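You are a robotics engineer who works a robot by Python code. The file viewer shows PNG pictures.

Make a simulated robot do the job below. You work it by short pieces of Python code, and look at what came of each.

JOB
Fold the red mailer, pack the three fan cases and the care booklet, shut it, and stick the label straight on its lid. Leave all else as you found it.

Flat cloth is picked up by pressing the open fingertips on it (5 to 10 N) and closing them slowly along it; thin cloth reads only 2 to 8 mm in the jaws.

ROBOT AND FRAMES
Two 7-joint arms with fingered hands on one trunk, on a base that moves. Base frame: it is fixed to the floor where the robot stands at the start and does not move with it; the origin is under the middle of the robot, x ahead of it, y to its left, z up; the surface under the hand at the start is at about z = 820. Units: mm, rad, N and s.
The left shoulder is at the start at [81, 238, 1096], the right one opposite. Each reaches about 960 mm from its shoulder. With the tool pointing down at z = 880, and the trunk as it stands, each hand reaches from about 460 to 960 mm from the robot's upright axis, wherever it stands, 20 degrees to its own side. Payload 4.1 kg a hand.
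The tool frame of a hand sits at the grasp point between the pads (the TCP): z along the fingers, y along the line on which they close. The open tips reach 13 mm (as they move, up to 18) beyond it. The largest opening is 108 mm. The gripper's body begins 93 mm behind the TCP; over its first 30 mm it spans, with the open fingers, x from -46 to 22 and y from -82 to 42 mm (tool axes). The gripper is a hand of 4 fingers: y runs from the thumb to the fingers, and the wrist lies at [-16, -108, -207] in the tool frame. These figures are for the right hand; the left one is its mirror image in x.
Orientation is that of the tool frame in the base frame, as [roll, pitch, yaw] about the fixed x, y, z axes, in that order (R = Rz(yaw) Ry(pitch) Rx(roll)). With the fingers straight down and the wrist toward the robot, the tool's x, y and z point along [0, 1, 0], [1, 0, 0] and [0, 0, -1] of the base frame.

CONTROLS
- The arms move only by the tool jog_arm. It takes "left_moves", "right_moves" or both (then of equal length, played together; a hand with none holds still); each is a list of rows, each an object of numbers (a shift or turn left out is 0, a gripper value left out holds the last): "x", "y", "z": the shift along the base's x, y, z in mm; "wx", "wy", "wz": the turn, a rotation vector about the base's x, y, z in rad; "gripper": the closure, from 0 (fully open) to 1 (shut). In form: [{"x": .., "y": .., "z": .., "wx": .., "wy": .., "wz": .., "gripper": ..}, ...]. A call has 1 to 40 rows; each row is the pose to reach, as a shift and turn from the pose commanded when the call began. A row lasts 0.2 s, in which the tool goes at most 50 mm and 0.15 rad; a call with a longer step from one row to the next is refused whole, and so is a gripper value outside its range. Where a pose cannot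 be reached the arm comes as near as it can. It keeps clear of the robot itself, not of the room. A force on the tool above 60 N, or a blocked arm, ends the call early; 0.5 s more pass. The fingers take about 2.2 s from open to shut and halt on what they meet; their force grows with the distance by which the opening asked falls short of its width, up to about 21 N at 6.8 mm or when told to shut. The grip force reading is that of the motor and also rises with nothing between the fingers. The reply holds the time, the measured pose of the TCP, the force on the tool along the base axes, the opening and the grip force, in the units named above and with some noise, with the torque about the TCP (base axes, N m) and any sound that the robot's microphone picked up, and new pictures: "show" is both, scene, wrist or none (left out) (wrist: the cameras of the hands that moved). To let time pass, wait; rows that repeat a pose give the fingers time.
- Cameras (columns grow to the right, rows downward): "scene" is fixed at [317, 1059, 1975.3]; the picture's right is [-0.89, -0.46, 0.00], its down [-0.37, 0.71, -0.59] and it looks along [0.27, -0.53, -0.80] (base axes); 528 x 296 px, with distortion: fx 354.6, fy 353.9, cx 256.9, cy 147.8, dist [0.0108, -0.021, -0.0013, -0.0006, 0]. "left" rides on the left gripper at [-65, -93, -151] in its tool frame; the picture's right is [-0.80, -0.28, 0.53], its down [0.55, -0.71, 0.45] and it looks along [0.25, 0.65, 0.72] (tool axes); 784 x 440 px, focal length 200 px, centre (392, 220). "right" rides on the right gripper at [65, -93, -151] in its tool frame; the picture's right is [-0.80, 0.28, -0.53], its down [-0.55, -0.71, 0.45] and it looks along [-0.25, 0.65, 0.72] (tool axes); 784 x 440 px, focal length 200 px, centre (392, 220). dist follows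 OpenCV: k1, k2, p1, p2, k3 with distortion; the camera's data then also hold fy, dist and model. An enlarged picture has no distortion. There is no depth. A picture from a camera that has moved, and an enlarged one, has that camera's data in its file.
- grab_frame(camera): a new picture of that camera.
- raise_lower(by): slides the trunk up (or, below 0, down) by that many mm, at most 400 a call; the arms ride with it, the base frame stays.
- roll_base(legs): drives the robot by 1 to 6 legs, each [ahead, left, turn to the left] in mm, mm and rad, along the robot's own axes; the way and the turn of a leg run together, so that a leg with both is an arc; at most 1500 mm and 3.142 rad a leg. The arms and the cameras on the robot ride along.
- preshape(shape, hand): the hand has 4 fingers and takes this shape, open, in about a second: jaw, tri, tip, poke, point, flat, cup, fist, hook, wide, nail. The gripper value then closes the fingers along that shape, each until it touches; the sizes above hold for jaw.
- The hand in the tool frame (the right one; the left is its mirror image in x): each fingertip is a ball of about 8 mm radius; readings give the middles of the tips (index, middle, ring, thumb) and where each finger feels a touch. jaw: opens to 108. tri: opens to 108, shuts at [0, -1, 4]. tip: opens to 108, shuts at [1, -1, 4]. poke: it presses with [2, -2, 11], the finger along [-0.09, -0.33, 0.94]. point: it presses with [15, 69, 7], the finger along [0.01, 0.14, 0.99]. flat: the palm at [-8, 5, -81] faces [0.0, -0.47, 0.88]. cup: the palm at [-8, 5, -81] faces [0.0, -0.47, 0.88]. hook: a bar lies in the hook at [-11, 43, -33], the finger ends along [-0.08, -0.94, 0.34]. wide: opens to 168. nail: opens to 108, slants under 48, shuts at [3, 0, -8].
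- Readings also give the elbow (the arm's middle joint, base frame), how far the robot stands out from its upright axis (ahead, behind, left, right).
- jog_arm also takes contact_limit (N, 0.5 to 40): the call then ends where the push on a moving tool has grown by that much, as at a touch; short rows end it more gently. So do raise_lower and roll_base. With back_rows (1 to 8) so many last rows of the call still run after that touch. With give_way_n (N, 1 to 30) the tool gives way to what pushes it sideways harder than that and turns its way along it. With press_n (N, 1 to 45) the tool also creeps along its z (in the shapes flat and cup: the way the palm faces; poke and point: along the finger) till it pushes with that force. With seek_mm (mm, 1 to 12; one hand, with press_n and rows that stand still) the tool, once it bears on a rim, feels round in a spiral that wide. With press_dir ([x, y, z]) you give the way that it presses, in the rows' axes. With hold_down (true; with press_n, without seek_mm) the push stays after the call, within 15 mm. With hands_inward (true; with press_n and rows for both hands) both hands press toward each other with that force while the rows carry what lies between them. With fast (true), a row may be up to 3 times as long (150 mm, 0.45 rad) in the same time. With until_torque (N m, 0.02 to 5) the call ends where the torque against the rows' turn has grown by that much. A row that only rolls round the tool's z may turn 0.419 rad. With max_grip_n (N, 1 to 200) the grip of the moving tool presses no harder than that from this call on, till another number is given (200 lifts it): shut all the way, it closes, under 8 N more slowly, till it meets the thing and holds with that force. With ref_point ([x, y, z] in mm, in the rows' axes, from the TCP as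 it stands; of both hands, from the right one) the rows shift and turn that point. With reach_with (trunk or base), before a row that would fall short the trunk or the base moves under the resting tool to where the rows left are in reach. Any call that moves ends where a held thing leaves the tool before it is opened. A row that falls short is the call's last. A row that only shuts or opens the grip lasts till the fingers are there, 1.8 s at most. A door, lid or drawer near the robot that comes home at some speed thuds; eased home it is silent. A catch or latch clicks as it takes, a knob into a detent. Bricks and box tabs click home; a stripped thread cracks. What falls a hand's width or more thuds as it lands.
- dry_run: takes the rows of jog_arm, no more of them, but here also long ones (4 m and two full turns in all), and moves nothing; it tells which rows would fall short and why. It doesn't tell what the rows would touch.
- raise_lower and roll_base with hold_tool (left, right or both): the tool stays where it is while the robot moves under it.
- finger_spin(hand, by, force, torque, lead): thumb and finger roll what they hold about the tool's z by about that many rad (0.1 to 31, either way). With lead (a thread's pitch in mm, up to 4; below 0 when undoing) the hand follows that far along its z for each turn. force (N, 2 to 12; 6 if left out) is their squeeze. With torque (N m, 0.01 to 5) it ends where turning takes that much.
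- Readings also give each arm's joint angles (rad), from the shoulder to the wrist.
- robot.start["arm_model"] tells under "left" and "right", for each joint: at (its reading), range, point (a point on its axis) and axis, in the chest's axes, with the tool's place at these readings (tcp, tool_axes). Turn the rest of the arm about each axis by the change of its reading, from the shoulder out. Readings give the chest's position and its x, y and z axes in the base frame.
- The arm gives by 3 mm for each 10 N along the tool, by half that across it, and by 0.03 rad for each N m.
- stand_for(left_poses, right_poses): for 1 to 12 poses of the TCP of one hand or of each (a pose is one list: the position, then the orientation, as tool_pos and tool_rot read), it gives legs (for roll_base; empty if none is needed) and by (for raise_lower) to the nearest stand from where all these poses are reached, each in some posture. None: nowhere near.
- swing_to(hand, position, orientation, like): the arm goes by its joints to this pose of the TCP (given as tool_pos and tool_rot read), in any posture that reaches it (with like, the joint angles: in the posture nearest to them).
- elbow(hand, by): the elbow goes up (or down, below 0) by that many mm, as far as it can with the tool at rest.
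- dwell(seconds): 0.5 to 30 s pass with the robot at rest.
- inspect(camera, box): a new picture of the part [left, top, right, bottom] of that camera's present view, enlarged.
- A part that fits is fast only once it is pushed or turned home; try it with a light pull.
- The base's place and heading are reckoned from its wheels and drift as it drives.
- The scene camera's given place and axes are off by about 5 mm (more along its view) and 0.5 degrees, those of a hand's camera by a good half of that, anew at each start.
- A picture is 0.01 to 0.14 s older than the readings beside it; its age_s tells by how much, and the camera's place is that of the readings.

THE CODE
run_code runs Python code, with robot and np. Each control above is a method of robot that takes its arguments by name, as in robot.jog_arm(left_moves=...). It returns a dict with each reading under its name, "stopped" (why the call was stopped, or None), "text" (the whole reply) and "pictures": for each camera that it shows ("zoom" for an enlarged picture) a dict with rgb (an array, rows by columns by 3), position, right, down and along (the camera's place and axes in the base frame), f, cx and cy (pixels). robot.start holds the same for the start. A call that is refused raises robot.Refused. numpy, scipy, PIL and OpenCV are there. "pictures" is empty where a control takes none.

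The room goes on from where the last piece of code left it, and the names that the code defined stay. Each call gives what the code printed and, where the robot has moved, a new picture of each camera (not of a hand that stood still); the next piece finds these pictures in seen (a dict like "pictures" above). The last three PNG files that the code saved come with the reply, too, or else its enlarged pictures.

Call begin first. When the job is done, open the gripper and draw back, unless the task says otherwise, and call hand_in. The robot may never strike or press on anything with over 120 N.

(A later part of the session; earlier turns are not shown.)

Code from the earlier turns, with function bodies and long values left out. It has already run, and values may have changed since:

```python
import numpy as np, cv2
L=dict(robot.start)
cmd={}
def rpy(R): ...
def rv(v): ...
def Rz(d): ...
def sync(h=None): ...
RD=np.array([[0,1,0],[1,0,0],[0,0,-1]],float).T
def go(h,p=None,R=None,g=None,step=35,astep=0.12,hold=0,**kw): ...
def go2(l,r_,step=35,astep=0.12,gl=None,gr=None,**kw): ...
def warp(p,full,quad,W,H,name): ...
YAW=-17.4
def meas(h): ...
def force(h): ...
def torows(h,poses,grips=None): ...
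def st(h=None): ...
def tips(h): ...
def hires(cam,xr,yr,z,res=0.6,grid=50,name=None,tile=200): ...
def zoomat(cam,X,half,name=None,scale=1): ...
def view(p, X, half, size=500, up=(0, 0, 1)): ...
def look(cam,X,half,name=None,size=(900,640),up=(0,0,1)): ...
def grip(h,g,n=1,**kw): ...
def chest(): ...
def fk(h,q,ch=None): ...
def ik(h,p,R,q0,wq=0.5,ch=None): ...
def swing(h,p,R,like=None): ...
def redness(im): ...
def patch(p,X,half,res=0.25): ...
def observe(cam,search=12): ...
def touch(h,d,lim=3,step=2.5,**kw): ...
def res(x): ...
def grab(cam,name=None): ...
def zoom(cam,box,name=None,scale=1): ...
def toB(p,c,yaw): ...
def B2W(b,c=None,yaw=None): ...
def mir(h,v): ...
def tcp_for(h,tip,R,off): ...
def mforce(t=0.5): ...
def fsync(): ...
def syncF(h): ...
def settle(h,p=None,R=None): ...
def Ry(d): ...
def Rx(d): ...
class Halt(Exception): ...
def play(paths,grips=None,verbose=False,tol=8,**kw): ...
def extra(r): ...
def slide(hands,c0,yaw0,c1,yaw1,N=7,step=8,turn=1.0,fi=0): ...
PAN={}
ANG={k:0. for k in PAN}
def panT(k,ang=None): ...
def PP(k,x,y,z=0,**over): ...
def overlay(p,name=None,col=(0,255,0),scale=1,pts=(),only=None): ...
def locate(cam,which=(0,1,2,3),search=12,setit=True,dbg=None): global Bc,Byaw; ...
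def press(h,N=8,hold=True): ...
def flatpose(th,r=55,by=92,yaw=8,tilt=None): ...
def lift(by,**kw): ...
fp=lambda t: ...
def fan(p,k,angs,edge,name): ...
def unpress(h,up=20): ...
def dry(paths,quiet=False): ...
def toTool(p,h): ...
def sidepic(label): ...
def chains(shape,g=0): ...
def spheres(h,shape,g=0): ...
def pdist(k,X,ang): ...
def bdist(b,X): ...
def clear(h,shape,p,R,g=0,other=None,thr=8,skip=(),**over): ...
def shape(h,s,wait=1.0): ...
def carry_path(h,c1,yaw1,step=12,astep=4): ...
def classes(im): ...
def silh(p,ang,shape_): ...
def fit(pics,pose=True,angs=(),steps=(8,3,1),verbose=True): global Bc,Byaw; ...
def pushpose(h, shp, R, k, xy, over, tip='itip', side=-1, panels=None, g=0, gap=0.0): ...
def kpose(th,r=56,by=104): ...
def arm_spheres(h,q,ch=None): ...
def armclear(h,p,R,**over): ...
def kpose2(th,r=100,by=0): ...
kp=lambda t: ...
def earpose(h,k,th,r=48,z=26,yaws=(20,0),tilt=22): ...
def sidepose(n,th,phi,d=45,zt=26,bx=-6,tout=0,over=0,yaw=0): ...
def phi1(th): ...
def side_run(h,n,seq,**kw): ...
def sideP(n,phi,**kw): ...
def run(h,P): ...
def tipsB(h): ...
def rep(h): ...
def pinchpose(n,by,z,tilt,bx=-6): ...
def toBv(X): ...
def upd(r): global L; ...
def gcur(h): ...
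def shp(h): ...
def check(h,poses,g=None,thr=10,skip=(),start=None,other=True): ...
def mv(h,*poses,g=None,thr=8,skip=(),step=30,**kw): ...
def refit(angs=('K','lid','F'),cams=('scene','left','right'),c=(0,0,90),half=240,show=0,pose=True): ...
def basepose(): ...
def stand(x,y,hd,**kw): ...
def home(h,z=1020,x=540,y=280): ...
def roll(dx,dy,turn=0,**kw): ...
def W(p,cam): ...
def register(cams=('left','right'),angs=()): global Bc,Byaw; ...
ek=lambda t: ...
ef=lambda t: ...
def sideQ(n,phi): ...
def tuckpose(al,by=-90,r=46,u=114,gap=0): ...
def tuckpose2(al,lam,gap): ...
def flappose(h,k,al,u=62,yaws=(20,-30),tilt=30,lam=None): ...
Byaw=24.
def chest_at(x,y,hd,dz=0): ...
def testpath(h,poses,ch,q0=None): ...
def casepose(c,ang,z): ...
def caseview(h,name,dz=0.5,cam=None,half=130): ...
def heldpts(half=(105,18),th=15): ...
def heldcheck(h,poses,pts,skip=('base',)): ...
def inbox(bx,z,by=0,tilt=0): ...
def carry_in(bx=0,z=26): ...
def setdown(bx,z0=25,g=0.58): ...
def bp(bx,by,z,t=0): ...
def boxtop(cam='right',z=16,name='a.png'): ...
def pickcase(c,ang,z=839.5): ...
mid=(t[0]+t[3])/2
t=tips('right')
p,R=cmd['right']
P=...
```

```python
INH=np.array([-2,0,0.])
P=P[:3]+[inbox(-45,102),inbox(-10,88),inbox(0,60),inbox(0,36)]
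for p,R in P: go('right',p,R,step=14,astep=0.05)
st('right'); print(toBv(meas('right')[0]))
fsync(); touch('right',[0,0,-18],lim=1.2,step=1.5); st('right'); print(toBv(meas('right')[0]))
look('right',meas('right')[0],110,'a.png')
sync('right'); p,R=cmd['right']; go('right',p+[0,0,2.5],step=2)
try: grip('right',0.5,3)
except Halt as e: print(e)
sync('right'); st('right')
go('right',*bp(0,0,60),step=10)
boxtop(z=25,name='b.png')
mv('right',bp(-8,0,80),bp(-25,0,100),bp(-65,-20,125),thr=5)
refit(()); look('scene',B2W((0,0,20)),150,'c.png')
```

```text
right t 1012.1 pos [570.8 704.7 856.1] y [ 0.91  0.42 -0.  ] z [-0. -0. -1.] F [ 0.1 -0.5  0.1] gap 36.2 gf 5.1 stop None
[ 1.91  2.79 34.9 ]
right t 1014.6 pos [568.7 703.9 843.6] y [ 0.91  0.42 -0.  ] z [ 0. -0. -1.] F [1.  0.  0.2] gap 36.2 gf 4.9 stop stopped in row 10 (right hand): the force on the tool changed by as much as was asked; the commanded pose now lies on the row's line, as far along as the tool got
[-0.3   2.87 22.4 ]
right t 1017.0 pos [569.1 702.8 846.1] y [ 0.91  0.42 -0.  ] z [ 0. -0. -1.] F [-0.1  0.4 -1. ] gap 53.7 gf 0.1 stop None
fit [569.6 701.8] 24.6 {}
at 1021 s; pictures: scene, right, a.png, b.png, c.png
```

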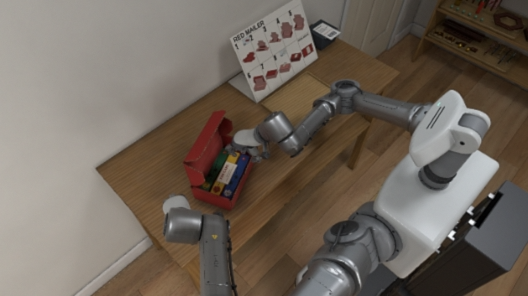

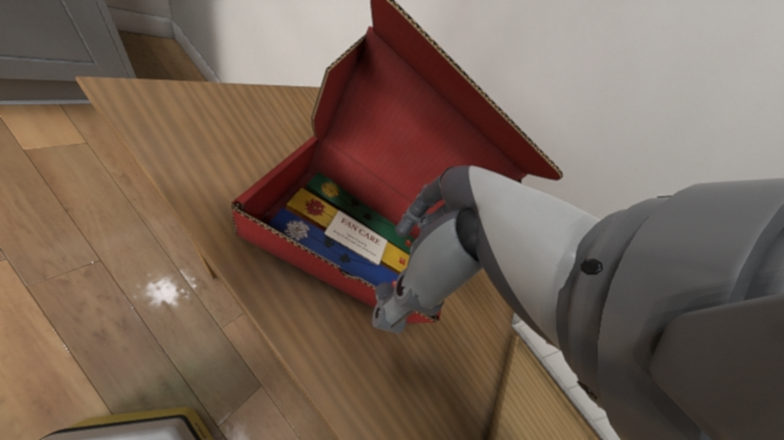

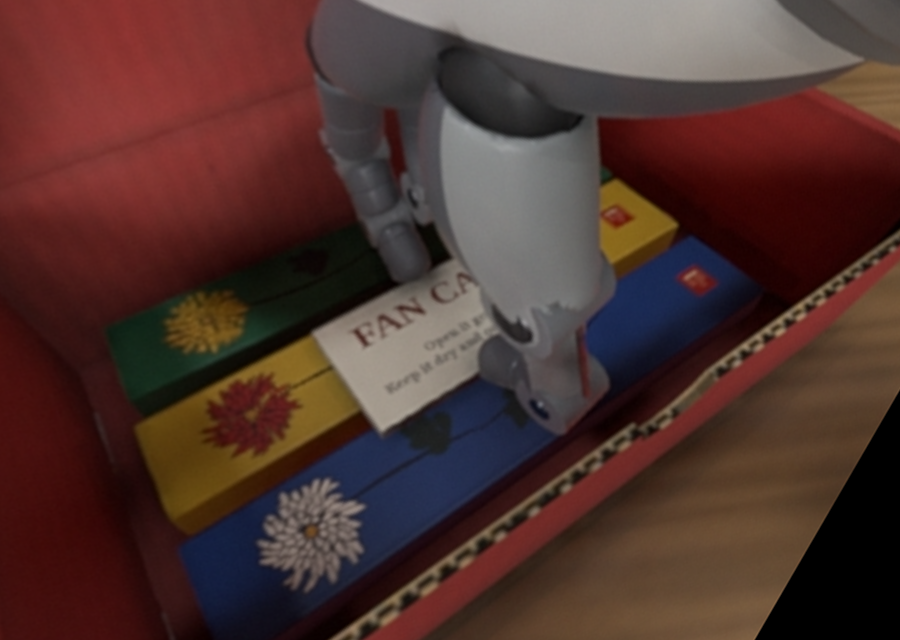

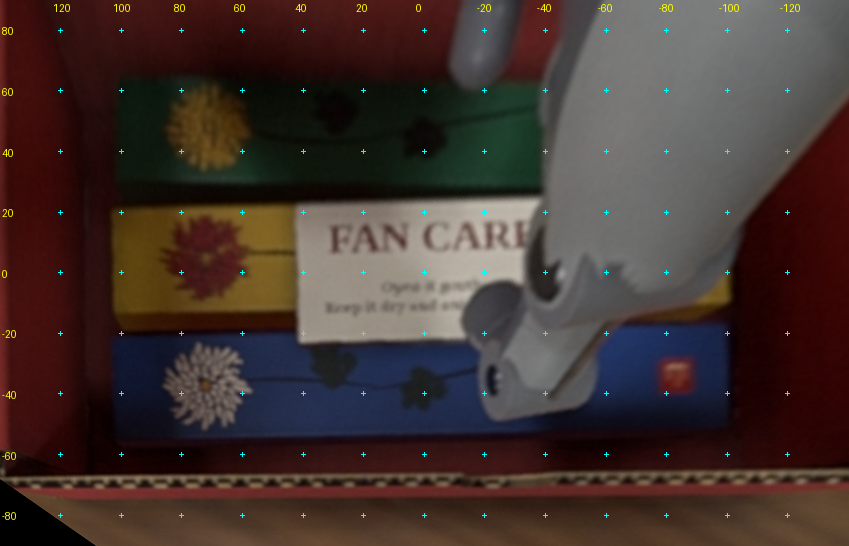

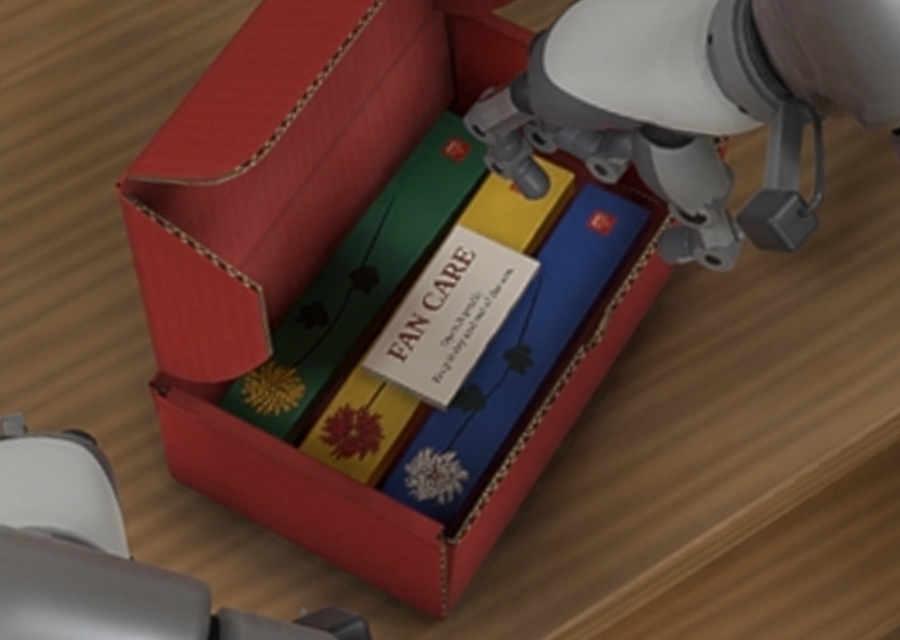

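```python
shape('right','jaw')
def cpose(th,t,Kk,r=44,u=40,tilt=None,by=0,g=None,gap=0):
    # th: lid direction from +bx (deg), t: tuck fold; thumb on tuck at r, fingers on lid u behind the crease (or free, when tilt is given)
    o=dict(K=Kk,lid=th-Kk,tuck=t); ang={**ANG,**o}; tg=gap; fg=gap
    Rl,tl=panT('lid',ang); Rt,tt=panT('tuck',ang)
    for it in range(6):
        T=PP('tuck',285.5+r,by,-(8.9+tg),**o)
        if tilt is None:
            Fp=PP('lid',285.5-u,by,-(8.9+fg),**o); v=Rz(-Byaw)@(Fp-T); sep=np.hypot(v[0],v[2]); tl_=np.degrees(np.arctan2(v[2],v[0]))+np.degrees(1.8/sep)
            g_=float(np.clip(np.interp(sep,[14,60.4,122],[1,0.6,0]),0,1))
        else: tl_,g_=tilt,g
        R=Rz(Byaw)@Ry(-tl_)@RD; S,rr,N=spheres('right','jaw',g_); p=T-R@S[list(N).index('ttip')]; X=S@R.T+p
        ti=np.char.startswith(N,'t'); fi=np.array([n[0] in 'imr' for n in N])
        tg+=gap-(pdist('tuck',X,ang)-rr)[ti].min()
        if tilt is None: fg+=gap-(pdist('lid',X,ang)-rr)[fi].min()
    return p,R,g_,o,tl_
for th,t,Kk in [(105,78,88),(113,85,88),(125,90,88),(140,96,87),(150,101,86),(154,101,86),(158,100,86)]:
    p,R,g,o,tl_=cpose(th,t,Kk)
    print(th,t,toBv(p).round(),round(g,2),round(tl_),'tip',toBv(PP('tuck',351,0,**o)).round(1),clear('right','jaw',p,R,g,thr=4,**o))
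print(toBv(PP('F',-145.5,50)))
```

```text
105 78 [ 28.   3. 197.] 0.44 -33 tip [-27.2  -0.  205.2] {'lid': ('itip', -0.0), 'tuck': ('t2', 0.0)}
113 85 [ 11.   3. 186.] 0.46 -21 tip [-42.6   0.  182. ] {'lid': ('itip', -0.0), 'tuck': ('t2', -0.0)}
125 90 [-11.   3. 169.] 0.48 -7 tip [-59.7   0.  150.5] {'lid': ('itip', -0.0), 'tuck': ('t2', -0.0)}
140 96 [-30.   3. 142.] 0.51 12 tip [-68.4   0.  108.9] {'lid': ('itip', -0.0), 'tuck': ('t2', 0.0)}
150 101 [-37.   3. 121.] 0.53 24 tip [-65.9   0.   81.1] {'lid': ('itip', -0.0), 'tuck': ('t2', -0.0)}
154 101 [-40.   3. 113.] 0.53 28 tip [-66.1   0.   71.1] {'lid': ('itip', -0.0), 'tuck': ('t2', 0.0)}
158 100 [-43.   3. 105.] 0.53 32 tip [-66.8   0.   61.4] {'lid': ('itip', 0.0), 'tuck': ('t2', 0.0)}
[-75.33  50.    73.42]
at 1023 s; pictures: scene, right
```

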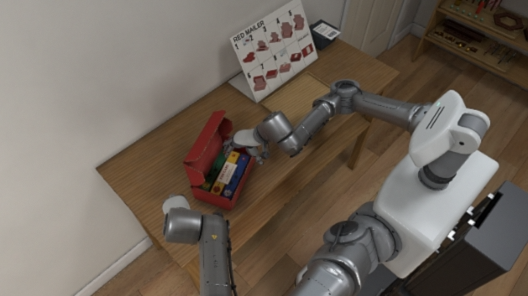

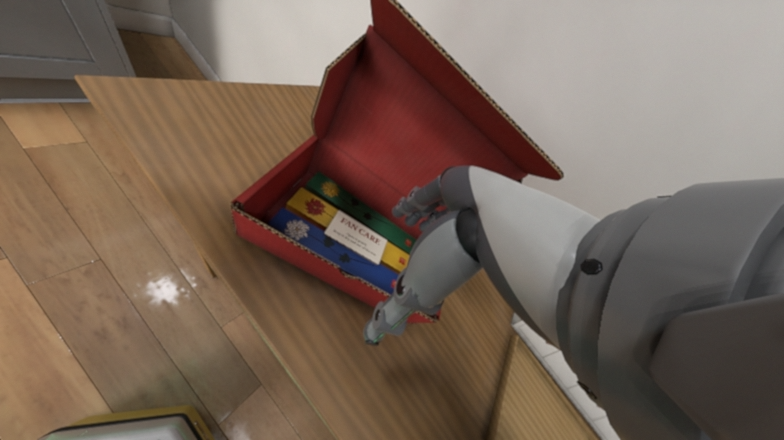

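```python
def stoppose(yaw,tilt,roll,shape_='jaw',g=1,by=5,z=28,gap=0):
    R=Rz(Byaw+yaw)@Ry(-tilt)@Rx(roll)@RD
    S,rr,N=spheres('left',shape_,g); tipsel=np.char.endswith(N,'tip')
    p=B2W((130,by,z))-R@S[list(N).index('itip')]; ex=Rz(Byaw)[:,0]
    for i in range(400):
        X=S@R.T+p; d=pdist('K',X,ANG)-rr
        if d.min()<gap: break
        p=p-ex*max(0.2,(d.min()-gap)*0.9)
    j=int(np.argmin(d)); p=p+Rz(Byaw)[:,1]*(by-toBv(X[j])[1]); X=S@R.T+p
    dl=min((pdist(k,X,ANG)-rr).min() for k in('lid','dL','tuck')); dt=(X[:,2]-rr).min()-820.5
    return p,R,str(N[j]),toBv(X[j]).round(),round(float(dl),1),round(float(dt),1),round(float(np.sort(d[N!=N[j]])[0]),1)
for sh,g in (('point',0),('jaw',1)):
  for yaw in (-100,-120,-135):
    for tilt in (25,40):
        for roll in (0,20):
            s=stoppose(yaw,tilt,roll,sh,g); print(sh,yaw,tilt,roll,s[0].round(),s[2:])
```

```text
point -100 25 0 [645. 797. 822.] ('i1', array([85.,  5., 42.]), 3.5, 19.1, -0.2)
point -100 25 20 [677. 766. 826.] ('i0', array([87.,  5., 76.]), -7.9, 18.8, 2.4)
point -100 40 0 [644. 795. 807.] ('i2', array([83.,  5., 28.]), 9.1, -0.9, -0.1)
point -100 40 20 [701. 717. 811.] ('palm', array([92.,  5., 68.]), 0.4, -2.0, 3.2)
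point -120 25 0 [663. 800. 822.] ('i2', array([83.,  5., 28.]), 11.1, 19.1, -0.1)
point -120 25 20 [677. 778. 826.] ('i0', array([87.,  5., 61.]), 2.3, 18.8, -0.2)
point -120 40 0 [662. 791. 807.] ('i2', array([83.,  5., 28.]), 18.7, -0.9, -0.1)
point -120 40 20 [668. 784. 811.] ('i1', array([84.,  5., 39.]), 10.1, -2.0, -0.2)
point -135 25 0 [678. 793. 822.] ('i2', array([83.,  5., 28.]), 15.6, 19.1, -0.1)
point -135 25 20 [682. 787. 826.] ('i1', array([85.,  5., 41.]), 7.8, 18.8, -0.2)
point -135 40 0 [675. 784. 807.] ('i2', array([83.,  5., 28.]), 23.3, -0.9, -0.1)
point -135 40 20 [675. 787. 811.] ('i2', array([83.,  5., 28.]), 16.5, -2.0, -0.1)
jaw -100 25 0 [656. 749. 851.] ('i0', array([88.,  5., 73.]), -4.5, 16.3, -0.2)
jaw -100 25 20 [670. 754. 853.] ('i0', array([87.,  5., 77.]), -15.7, 18.2, 1.7)
jaw -100 40 0 [659. 738. 848.] ('i0', array([87.,  5., 70.]), -1.7, 13.0, -0.2)
jaw -100 40 20 [710. 678. 850.] ('t0', array([92.,  5., 79.]), -25.4, 14.6, 6.4)
jaw -120 25 0 [657. 746. 851.] ('i0', array([88.,  5., 73.]), -0.5, 16.3, -0.2)
jaw -120 25 20 [672. 745. 853.] ('i0', array([87.,  5., 77.]), -12.1, 18.2, 0.9)
jaw -120 40 0 [651. 748. 848.] ('i2', array([83.,  5., 28.]), 1.3, 13.0, -0.1)
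jaw -120 40 20 [672. 733. 850.] ('i0', array([87.,  5., 75.]), -7.8, 14.6, 0.9)
jaw -135 25 0 [658. 743. 851.] ('i0', array([88.,  5., 73.]), -0.2, 16.3, -0.2)
jaw -135 25 20 [672. 738. 853.] ('i0', array([87.,  5., 77.]), -9.8, 18.2, 0.2)
jaw -135 40 0 [653. 746. 848.] ('i2', array([83.,  5., 28.]), 4.8, 13.0, -0.1)
jaw -135 40 20 [666. 731. 850.] ('i0', array([87.,  5., 68.]), -2.0, 14.6, -0.2)
at 1023 s; pictures: none, as the robot has not moved
```

```python
SP=stoppose(-135,28,0,'point',0,by=3,z=30)
CP=[cpose(86,64,86.2,tilt=-25,g=0.45,gap=15)]+[cpose(*a) for a in [(113,85,88),(125,90,88),(140,96,87),(150,100,86),(157,99,86)]]
CP=[c[:2] for c in CP]+[bp(-45,0,88,10)]
lp=[(np.array([520,930,980.]),Rz(-50)@RD),(SP[0]+[0,150,80],SP[1]),SP[:2]]
for c in [(-50,520,0),(-100,620,0),(-130,680,0),(-100,700,-10),(-80,760,-15),(-130,600,10),(-100,560,15)]:
    ch=chest_at(*c); print(c)
    o,q=testpath('right',CP,ch); print('  R',[(float(a),b,d) for a,b,d in o])
    o,q=testpath('left',lp,ch); print('  L',[(float(a),b,d) for a,b,d in o],q.round(2))
    _,_,J,_=fk('left',q,ch); A=np.array([J[3]+(J[5]-J[3])*t for t in np.linspace(0,1,20)]); print('   elbow',J[3].round(),'forearm-lid',round(float(min(pdist(k,A,ANG).min() for k in PAN))))
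```

```text
(-50, 520, 0)
  R [(25.1, 2, 0.24), (0.0, 2, 0.59), (0.0, 6, 0.68), (0.0, 4, 0.62), (0.0, 4, 0.57), (0.0, 4, 0.58), (0.0, 4, 0.62)]
  L [(0.0, 4, 0.54), (78.3, 6, 0.0), (49.4, 6, 0.12)] [ 1.12  0.49 -0.19  0.36  1.58 -1.89 -1.88]
   elbow [ 389.  860. 1077.] forearm-lid 74
(-100, 620, 0)
  R [(18.4, 4, 0.33), (0.0, 6, 0.61), (0.0, 6, 0.71), (0.0, 4, 0.56), (0.0, 4, 0.52), (0.0, 4, 0.53), (0.0, 4, 0.57)]
  L [(0.0, 4, 0.54), (83.3, 6, 0.07), (70.3, 6, 0.27)] [ 1.17  0.37 -0.22  0.36  1.58 -1.74 -1.8 ]
   elbow [ 351.  910. 1081.] forearm-lid 100
(-130, 680, 0)
  R [(20.6, 4, 0.33), (0.0, 6, 0.62), (0.0, 6, 0.75), (0.0, 4, 0.57), (0.0, 4, 0.52), (0.0, 4, 0.53), (0.0, 4, 0.57)]
  L [(0.0, 4, 0.58), (92.2, 6, 0.16), (88.1, 4, 0.33)] [ 1.2   0.3  -0.24  0.36  1.58 -1.63 -1.76]
   elbow [ 325.  940. 1084.] forearm-lid 113
(-100, 700, -10)
  R [(26.4, 2, 0.31), (0.0, 6, 0.62), (0.0, 6, 0.75), (0.0, 4, 0.6), (0.0, 4, 0.55), (0.0, 4, 0.56), (0.0, 4, 0.6)]
  L [(0.0, 4, 0.33), (38.9, 6, 0.04), (35.6, 6, 0.27)] [ 1.12  0.44 -0.15  0.36  1.57 -1.73 -1.76]
   elbow [ 392.  942. 1073.] forearm-lid 111
(-80, 760, -15)
  R [(13.1, 2, 0.3), (60.5, 4, 0.0), (124.2, 4, 0.0), (194.7, 4, 0.0), (232.7, 4, 0.0), (248.5, 4, 0.0), (198.0, 4, 0.0)]
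  L [(0.0, 4, 0.18), (0.4, 6, 0.04), (5.5, 6, 0.28)] [ 1.1   0.45 -0.11  0.36  1.57 -1.73 -1.74]
   elbow [ 429.  965. 1066.] forearm-lid 120
(-130, 600, 10)
  R [(12.9, 4, 0.33), (0.0, 6, 0.61), (0.0, 6, 0.71), (0.0, 4, 0.53), (0.0, 4, 0.49), (0.0, 4, 0.5), (0.0, 4, 0.54)]
  L [(0.0, 4, 0.83), (139.3, 6, 0.19), (125.6, 4, 0.33)] [ 1.25  0.22 -0.3   0.36  1.58 -1.63 -1.81]
   elbow [ 282.  901. 1091.] forearm-lid 102
(-100, 560, 15)
  R [(0.0, 6, 0.37), (0.0, 6, 0.26), (0.0, 6, 0.34), (0.0, 6, 0.46), (0.0, 4, 0.43), (0.0, 4, 0.44), (0.0, 4, 0.48)]
  L [(0.0, 4, 0.85), (143.0, 6, 0.16), (124.1, 4, 0.33)] [ 1.26  0.18 -0.33  0.36  1.58 -1.68 -1.83]
   elbow [ 288.  881. 1092.] forearm-lid 95
at 1023 s; pictures: none, as the robot has not moved
```

```python
for yaw in (-75,-90,-105):
    for tilt in (20,30):
        for roll in (-20,-35):
            s=stoppose(yaw,tilt,roll,'point',0,z=32); print(yaw,tilt,roll,s[0].round(),s[2:],'wrist',(s[0]+s[1]@[16,-108,-207]).round())
```

```text
-75 20 -20 [666. 708. 826.] ('t0', array([89.,  5., 47.]), -12.5, 25.1, -0.2) wrist [627. 891. 967.]
-75 20 -35 [614. 795. 823.] ('i2', array([83.,  5., 32.]), 15.1, 13.6, -0.1) wrist [ 616. 1000.  937.]
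-75 30 -20 [670. 703. 816.] ('t0', array([88.,  5., 29.]), -18.0, 14.8, -0.2) wrist [616. 902. 926.]
-75 30 -35 [618. 790. 813.] ('i2', array([83.,  5., 32.]), 17.5, 1.1, -0.1) wrist [ 609. 1008.  898.]
-90 20 -20 [630. 803. 826.] ('i2', array([83.,  5., 32.]), 11.6, 25.1, -0.1) wrist [639. 989. 967.]
-90 20 -35 [629. 801. 823.] ('i2', array([83.,  5., 32.]), 20.2, 13.6, -0.1) wrist [684. 998. 937.]
-90 30 -20 [633. 797. 816.] ('i2', array([83.,  5., 32.]), 13.1, 14.8, -0.1) wrist [ 632. 1004.  926.]
-90 30 -35 [632. 795. 813.] ('i2', array([83.,  5., 32.]), 21.9, 1.1, -0.1) wrist [ 679. 1008.  898.]
-105 20 -20 [647. 804. 826.] ('i2', array([83.,  5., 32.]), 15.3, 25.1, -0.1) wrist [704. 982. 967.]
-105 20 -35 [645. 802. 823.] ('i2', array([83.,  5., 32.]), 22.1, 13.6, -0.1) wrist [749. 979. 937.]
-105 30 -20 [648. 798. 816.] ('i2', array([83.,  5., 32.]), 18.1, 14.8, -0.1) wrist [701. 998. 926.]
-105 30 -35 [646. 796. 813.] ('i2', array([83.,  5., 32.]), 23.9, 1.1, -0.1) wrist [747. 990. 898.]
at 1023 s; pictures: none, as the robot has not moved
```

```python
SP=stoppose(-95,20,-22,'point',0,by=3,z=32); print(SP[2:])
CP=[cpose(86,64,86.2,tilt=-15,g=0.45,gap=15)]+[cpose(*a) for a in [(113,85,88),(125,90,88),(140,96,87),(150,100,86),(157,99,86)]]
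CP=[c[:2] for c in CP]+[bp(-45,0,88,10)]
lp=[(np.array([520,930,980.]),Rz(-50)@RD),(SP[0]+[0,120,60],SP[1]),SP[:2]]
for c in [(-50,520,0),(-60,620,0),(-70,680,0),(-60,700,-8),(-60,620,8)]:
    ch=chest_at(*c); print(c)
    o,q=testpath('right',CP,ch); print('  R',[(float(a),b,d) for a,b,d in o])
    o,q=testpath('left',lp,ch); print('  L',[(float(a),b,d) for a,b,d in o],q.round(2))
    _,_,J,_=fk('left',q,ch); A=np.array([J[3]+(J[5]-J[3])*t for t in np.linspace(0,1,20)]); print('   elbow',J[3].round(),'forearm-lid',round(float(min(pdist(k,A,ANG).min() for k in PAN))))
print(L['chest position'],L['trunk travel left (down, up)'])
```

```text
('i2', array([83.,  3., 32.]), 14.1, 25.1, -0.1)
(-50, 520, 0)
  R [(0.0, 2, 0.29), (0.0, 6, 0.38), (0.0, 6, 0.43), (0.0, 6, 0.51), (0.0, 6, 0.59), (0.0, 4, 0.6), (0.0, 6, 0.55)]
  L [(0.0, 4, 0.54), (10.9, 6, 0.13), (0.0, 6, 0.29)] [ 0.86  0.55 -0.08  0.81  1.6  -1.72 -1.08]
   elbow [ 335.  913. 1003.] forearm-lid 125
(-60, 620, 0)
  R [(0.0, 6, 0.43), (0.0, 6, 0.29), (0.0, 6, 0.37), (0.0, 4, 0.46), (0.0, 4, 0.42), (0.0, 4, 0.43), (0.0, 4, 0.47)]
  L [(0.0, 4, 0.4), (0.0, 6, 0.44), (0.0, 6, 0.67)] [ 0.94  0.66 -0.66  0.96  2.05 -1.33 -1.  ]
   elbow [ 334. 1026. 1032.] forearm-lid 151
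(-70, 680, 0)
  R [(0.0, 6, 0.41), (0.0, 6, 0.28), (0.0, 6, 0.39), (0.0, 4, 0.4), (0.0, 4, 0.35), (0.0, 4, 0.36), (0.0, 4, 0.41)]
  L [(0.0, 4, 0.37), (0.0, 6, 0.53), (0.0, 6, 0.74)] [ 0.97  0.57 -0.67  0.96  1.99 -1.27 -0.94]
   elbow [ 337. 1053. 1027.] forearm-lid 156
(-60, 700, -8)
  R [(0.0, 6, 0.45), (0.0, 6, 0.31), (0.0, 6, 0.41), (0.0, 4, 0.45), (0.0, 4, 0.41), (0.0, 4, 0.41), (0.0, 4, 0.46)]
  L [(0.0, 4, 0.22), (0.0, 6, 0.67), (0.0, 5, 0.84)] [ 0.8   0.78 -0.65  1.25  2.03 -1.14 -0.83]
   elbow [ 350. 1105. 1016.] forearm-lid 160
(-60, 620, 8)
  R [(0.0, 6, 0.36), (0.0, 6, 0.24), (0.0, 6, 0.33), (0.0, 4, 0.35), (0.0, 4, 0.31), (0.0, 4, 0.33), (0.0, 4, 0.36)]
  L [(0.0, 4, 0.5), (6.4, 6, 0.26), (0.0, 6, 0.43)] [ 1.07  0.28 -0.22  0.61  1.54 -1.58 -1.11]
   elbow [ 333.  949. 1032.] forearm-lid 135
[112.0, 506.7, 1176.5] [-684.0, 256.0]
at 1023 s; pictures: none, as the robot has not moved
```

```python
mv('right',(B2W((-110,-120,150)),Rz(Byaw)@RD),home('right',z=1020,x=530),g=0.45)
stand(-70,660,0)
register(); refit(('K','lid','tuck'),pose=False)
shape('left','point')
SP=stoppose(-95,20,-22,'point',0,by=3,z=32); ex=Rz(Byaw)[:,0]; ey=Rz(Byaw)[:,1]
mv('left',([520,1040,960],Rz(-55)@RD),(SP[0]+ex*25+ey*150+[0,0,50],SP[1]),(SP[0]+ex*25,SP[1]),(SP[0]+ex*8,SP[1]),thr=6)
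go('left',hold=2); st('left'); print(tipsB('left'))
look('left',B2W((75,0,32)),80,'a.png')
```

```text
Traceback (most recent call last):
  File "code152", line 2, in <module>
    stand(-70,660,0)
    ~~~~~^^^^^^^^^^^
  File "code80", line 8, in stand
    c,h0=basepose(); return roll(x-c[0],y-c[1],hd-h0,**kw)
                            ~~~~^^^^^^^^^^^^^^^^^^^^^^^^^^
TypeError: 'int' object is not callable
at 1027 s; pictures: scene, right
```

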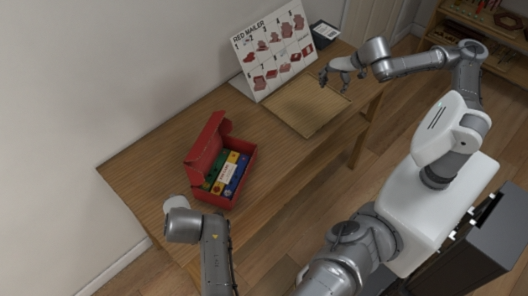

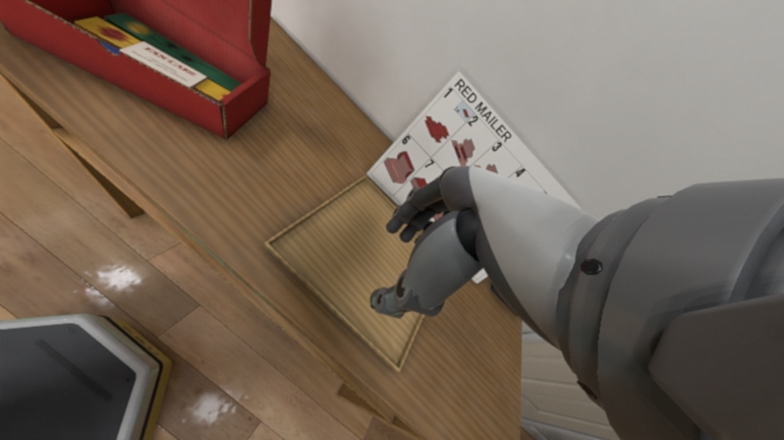

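```python
def roll(dx,dy,turn=0,**kw):
    hd=L['robot x, y, heading'][2]-np.radians(YAW); a=np.radians(turn)
    d=rv([0,0,-hd-a/2])@np.array([dx,dy,0.])/np.sinc(a/2/np.pi)
    r=upd(robot.roll_base(legs=[[float(d[0]),float(d[1]),float(a)]],**kw)); sync(); c,h=basepose(); print('base',c,round(h,1),r['stopped']); return r
print([n for n in 'upd meas force mforce tips tipsB toBv st rep sync fsync syncF settle go rel go2 play run grip touch press unpress shape dry check mv home roll stand basepose lift swing fk ik grab zoom zoomat look view topview hires proj ray onz tri fit refit register overlay fan PP panT B2W spheres clear rv mir shp chest'.split() if not callable(globals().get(n))])
stand(-70,660,0)
register(); refit(('K','lid','tuck'),pose=False)
shape('left','point')
SP=stoppose(-95,20,-22,'point',0,by=3,z=32); ex=Rz(Byaw)[:,0]; ey=Rz(Byaw)[:,1]
mv('left',([520,1040,960],Rz(-55)@RD),(SP[0]+ex*25+ey*150+[0,0,50],SP[1]),(SP[0]+ex*25,SP[1]),(SP[0]+ex*8,SP[1]),thr=6)
go('left',hold=2); st('left'); print(tipsB('left'))
look('left',B2W((75,0,32)),80,'a.png')
```

```text
[]
base [-73.71 660.58   0.  ] -0.1 None
fit [572.6 700.8] 25.0 {}
fit [570.2 701.8] 24.8 {}
scene shift [ 2.4 -1. ] 0.14  table edge x at box: 420.9005986283818
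fit [572.6 700.8] 25.0 {'K': 86.2, 'lid': -0.4, 'tuck': 64.6}
left t 1039.1 pos [645.5 803.8 826.5] y [ 0.32 -0.88  0.34] z [-0.24 -0.43 -0.87] F [ 0.1 -0.4  0.2] gap 0.2 gf 0.0 stop None
[[ 90.49   6.15  29.12]
 [143.77  85.2   51.82]
 [161.87  85.38  51.55]
 [107.85  42.13  45.27]]
at 1039 s; pictures: scene, right, left, a.png
```

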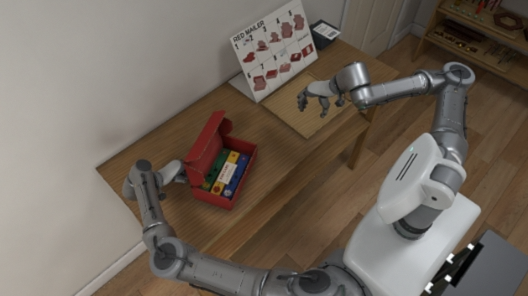

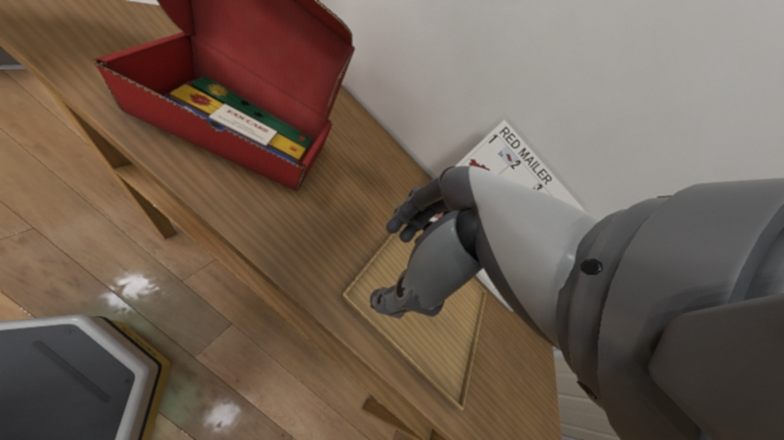

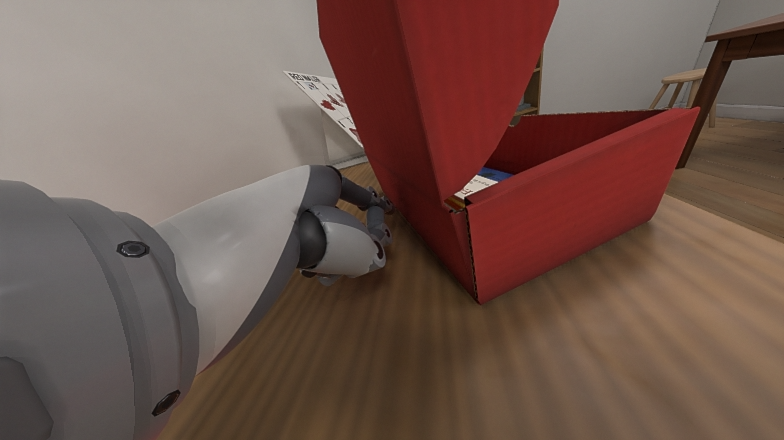

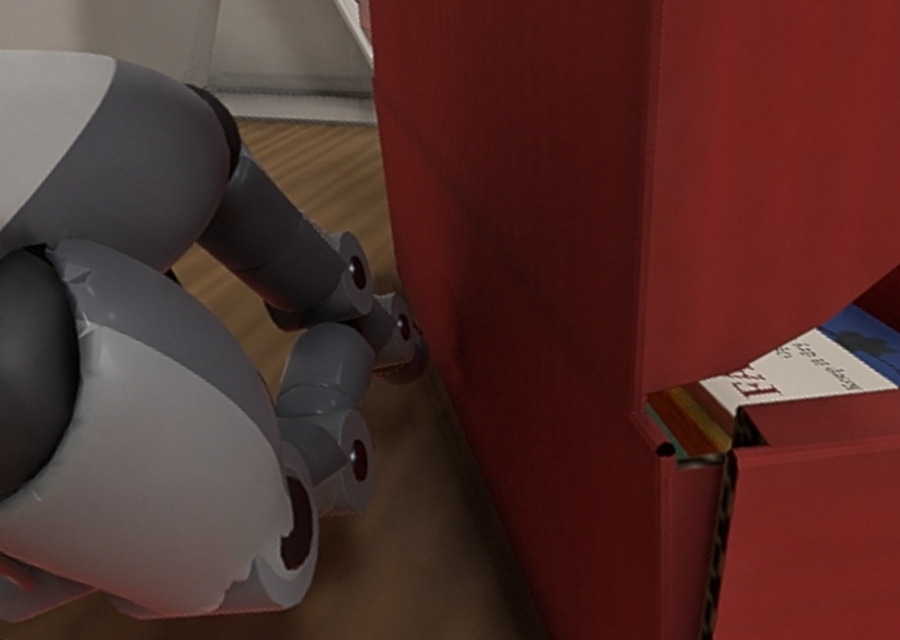

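```python
go('left',SP[0]-ex*0.5,step=3,hold=2); print(tipsB('left')[0])
refit((),cams=('scene','right','left'))
c0=cpose(86,65,86.2,tilt=-15,g=0.45,gap=12)
mv('right',([500,520,1090],Rz(20)@RD),(c0[0]+[0,0,35]-ex*30-ey*60,c0[1]),(c0[0]+[0,0,15],c0[1]),c0[:2],g=0.45,thr=6)
keys=np.array([[86,65,86.2,-15],[99,70,88,-15],[106,75,89,-16],[111,80,89,-18],[113,85,89,-20]])
P=[]
for s_ in np.linspace(0,4,17):
    k_=[np.interp(s_,range(5),keys[:,j]) for j in range(4)]; c_=cpose(k_[0],k_[1],k_[2],tilt=k_[3],g=0.45); P.append(c_)
print([clear('right','jaw',c_[0],c_[1],0.45,thr=3,skip=('tuck',),**c_[3]) for c_ in P[::4]], dry({'right':[c_[:2] for c_ in P]}))
go('right',P[0][0],P[0][1],step=4)
run('right',[c_[:3] for c_ in P]); go('right',hold=2); st('right'); st('left'); print(L.get('right_touch'))
ANG.update(P[-1][3])
v=look('scene',B2W((0,0,120)),210); overlay(v,'a.png')
v=look('left',B2W((20,117,130)),130); overlay(v,'b.png')
```

```text
[81.83  6.29 28.42]
fit [570.6 703.8] 25.3 {}
dry: every row is in reach
[{}, {}, {}, {}, {'lid': ('itip', 2.4)}] True
right t 1052.1 pos [ 576.7  712.  1008.3] y [ 0.85  0.4  -0.34] z [-0.31 -0.14 -0.94] F [-0.7 -0.   3.9] gap 59.7 gf 0.0 stop None
left t 1052.1 pos [637.6 802.3 826.4] y [ 0.32 -0.88  0.34] z [-0.24 -0.42 -0.87] F [0.5 0.6 0. ] gap 0.2 gf 0.0 stop None
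[None, None, None, [-3.4, -35.1, 9.3]]
at 1052 s; pictures: scene, right, left, a.png, b.png
```

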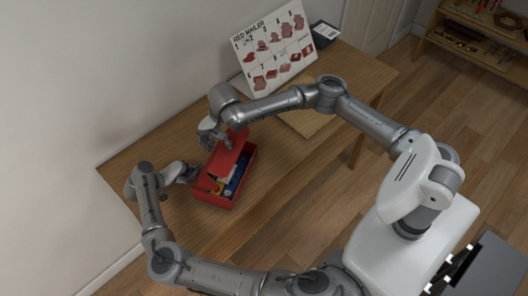

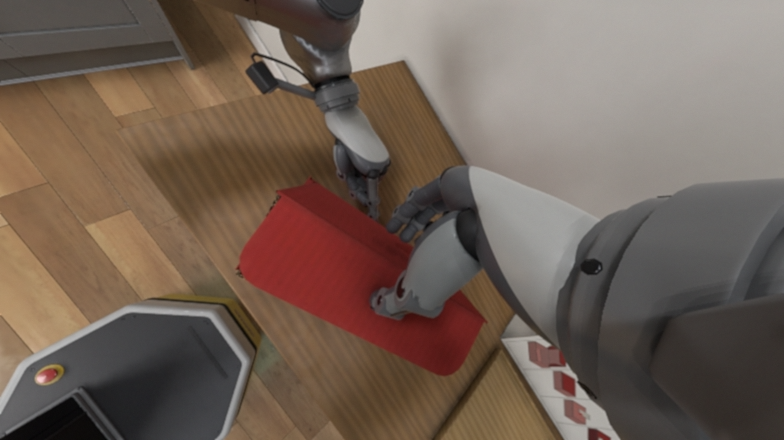

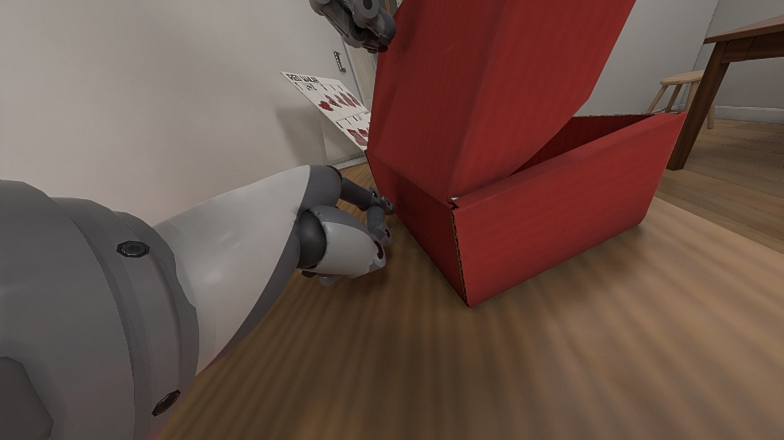

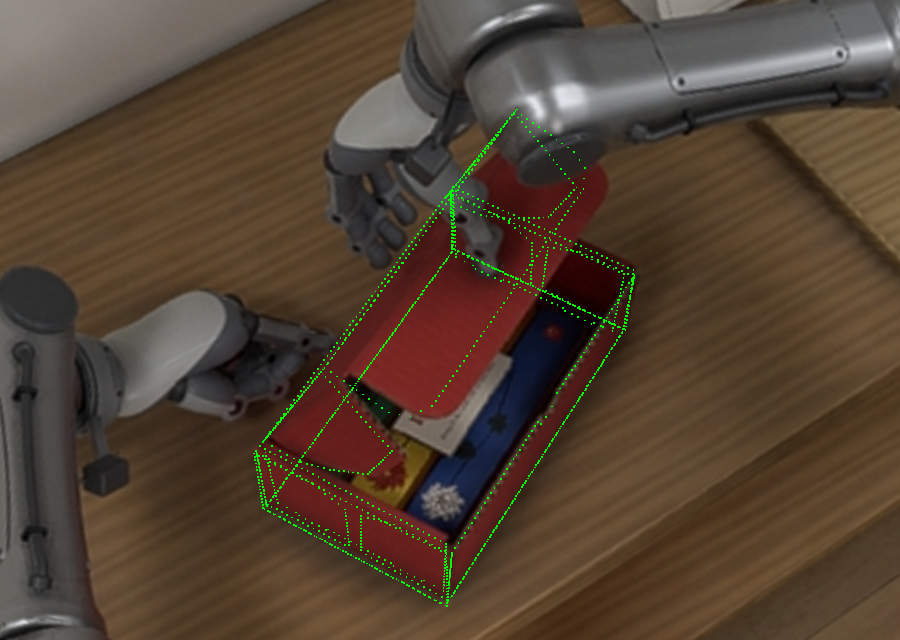

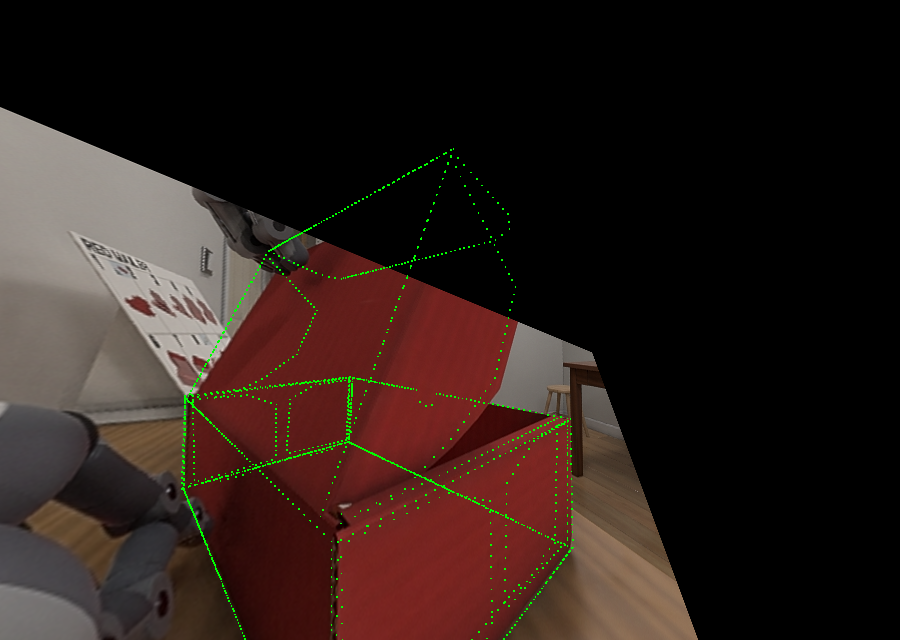

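```python
Bc=np.array([571.5,701.5]); Byaw=25.0
def cpath(keys,n):
    keys=np.array(keys,float); return [cpose(*[np.interp(s_,keys[:,0],keys[:,j]) for j in range(3)]) for s_ in np.linspace(keys[0,0],keys[-1,0],n)]
P=cpath([(115,86,89),(125,91,89),(140,97,88)],11)
print(dry({'right':[c_[:2] for c_ in P]}))
run('right',[c_[:3] for c_ in P]); go('right',hold=2); st('right'); st('left'); print(L.get('right_touch'))
ANG.update(P[-1][3])
v=look('scene',B2W((0,0,80)),190); overlay(v,'a.png')
v=look('right',B2W((-50,0,90)),170); overlay(v,'b.png')
v=look('left',B2W((0,117,100)),110); overlay(v,'c.png')
```

```text
dry: every row is in reach
True
right t 1056.1 pos [539.2 689.3 964. ] y [0.89 0.41 0.21] z [ 0.19  0.09 -0.98] F [-2.7 -1.4  2.2] gap 52.6 gf 0.0 stop None
left t 1056.1 pos [638.  802.1 826.7] y [ 0.32 -0.88  0.34] z [-0.24 -0.43 -0.87] F [1.8 1.2 0.9] gap 103.7 gf 0.1 stop None
[None, None, None, [-2.7, -31.2, 8.0]]
at 1056 s; pictures: scene, right, left, a.png, b.png, c.png
```

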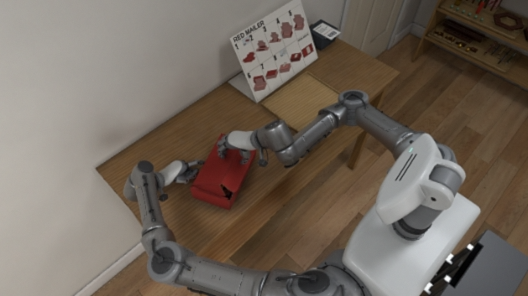

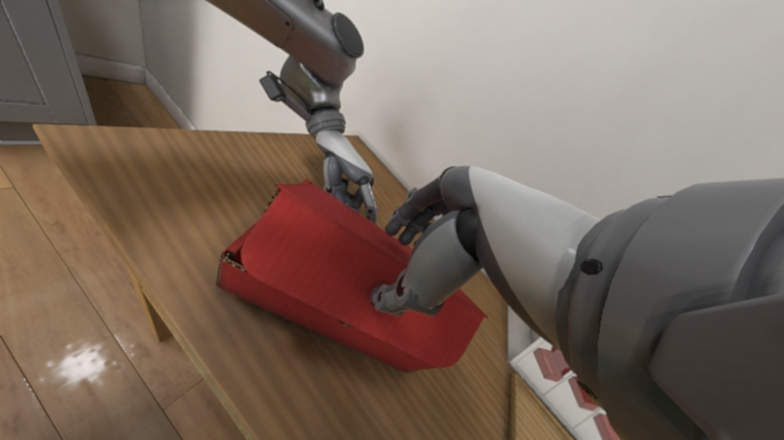

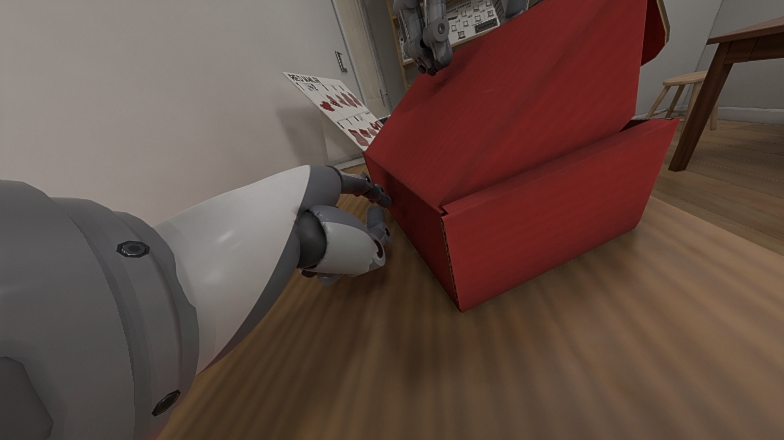

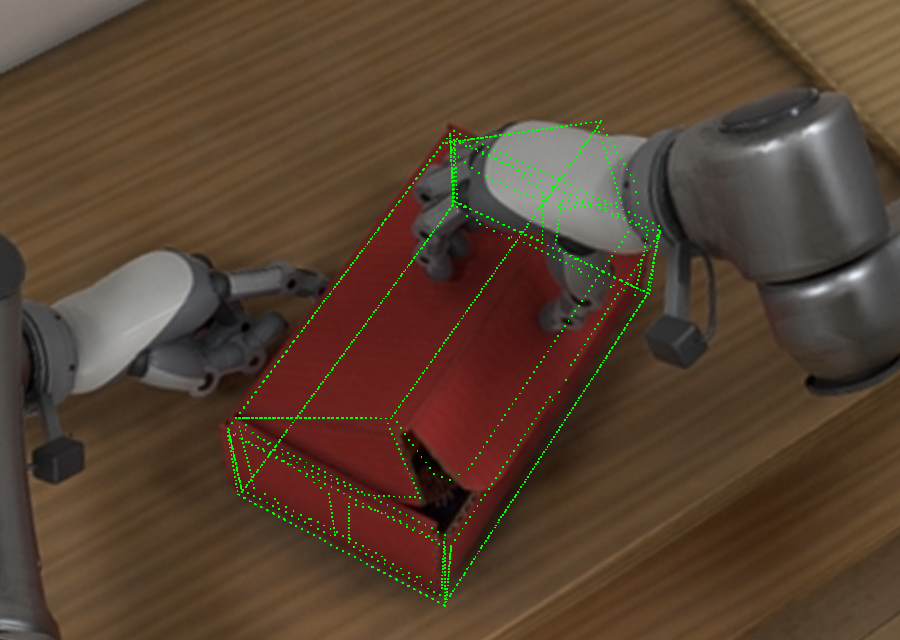

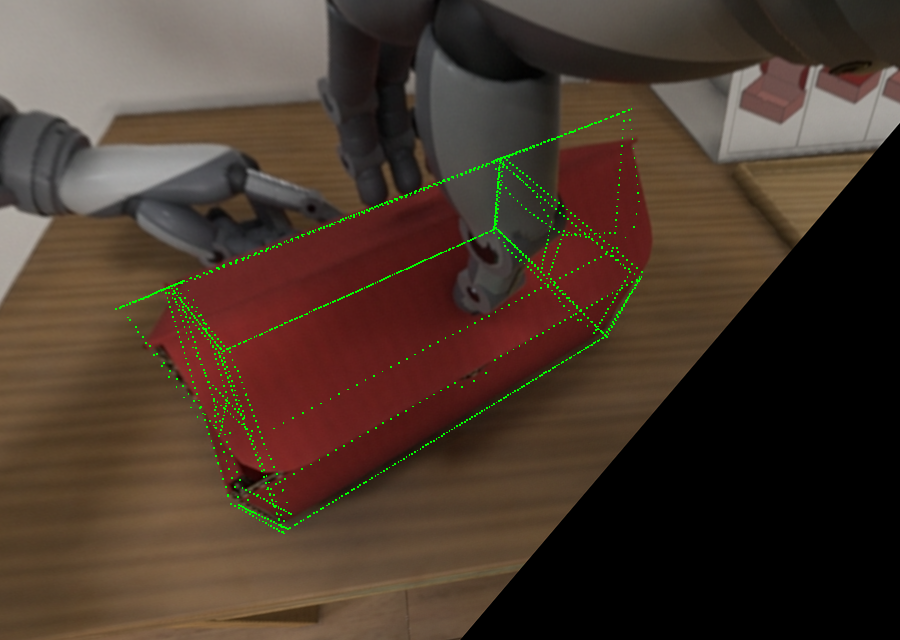

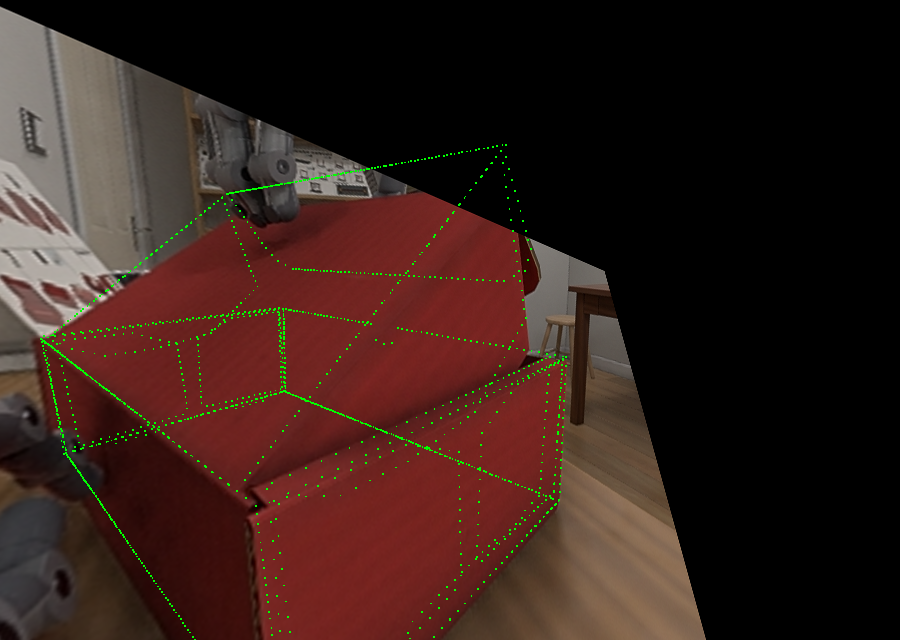

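```python
ANG.update(K=89,lid=58,tuck=95)
Bc=Bc+Rz(Byaw)[:2,0]*2.5
vs=[look('scene',B2W((0,0,70)),170),look('right',B2W((-50,0,90)),170),look('left',B2W((-20,117,100)),110)]
fit(vs,pose=True,angs=['K','lid','tuck'])
for v,n in zip(vs,'abc'): overlay(v,n+'.png',scale=1.3)
print(toBv(PP('tuck',351,0)),tipsB('right'))
```

```text
fit [576.37 703.56] 24.9 {'K': 88.6, 'lid': 58.0, 'tuck': 80.0}
[-88.52   0.   102.73] [[ -5.81  11.81 145.58]
 [ -5.41  -7.19 144.7 ]
 [ -7.54 -24.2  150.45]
 [-73.17  -0.63 132.59]]
at 1056 s; pictures: a.png, b.png, c.png
```

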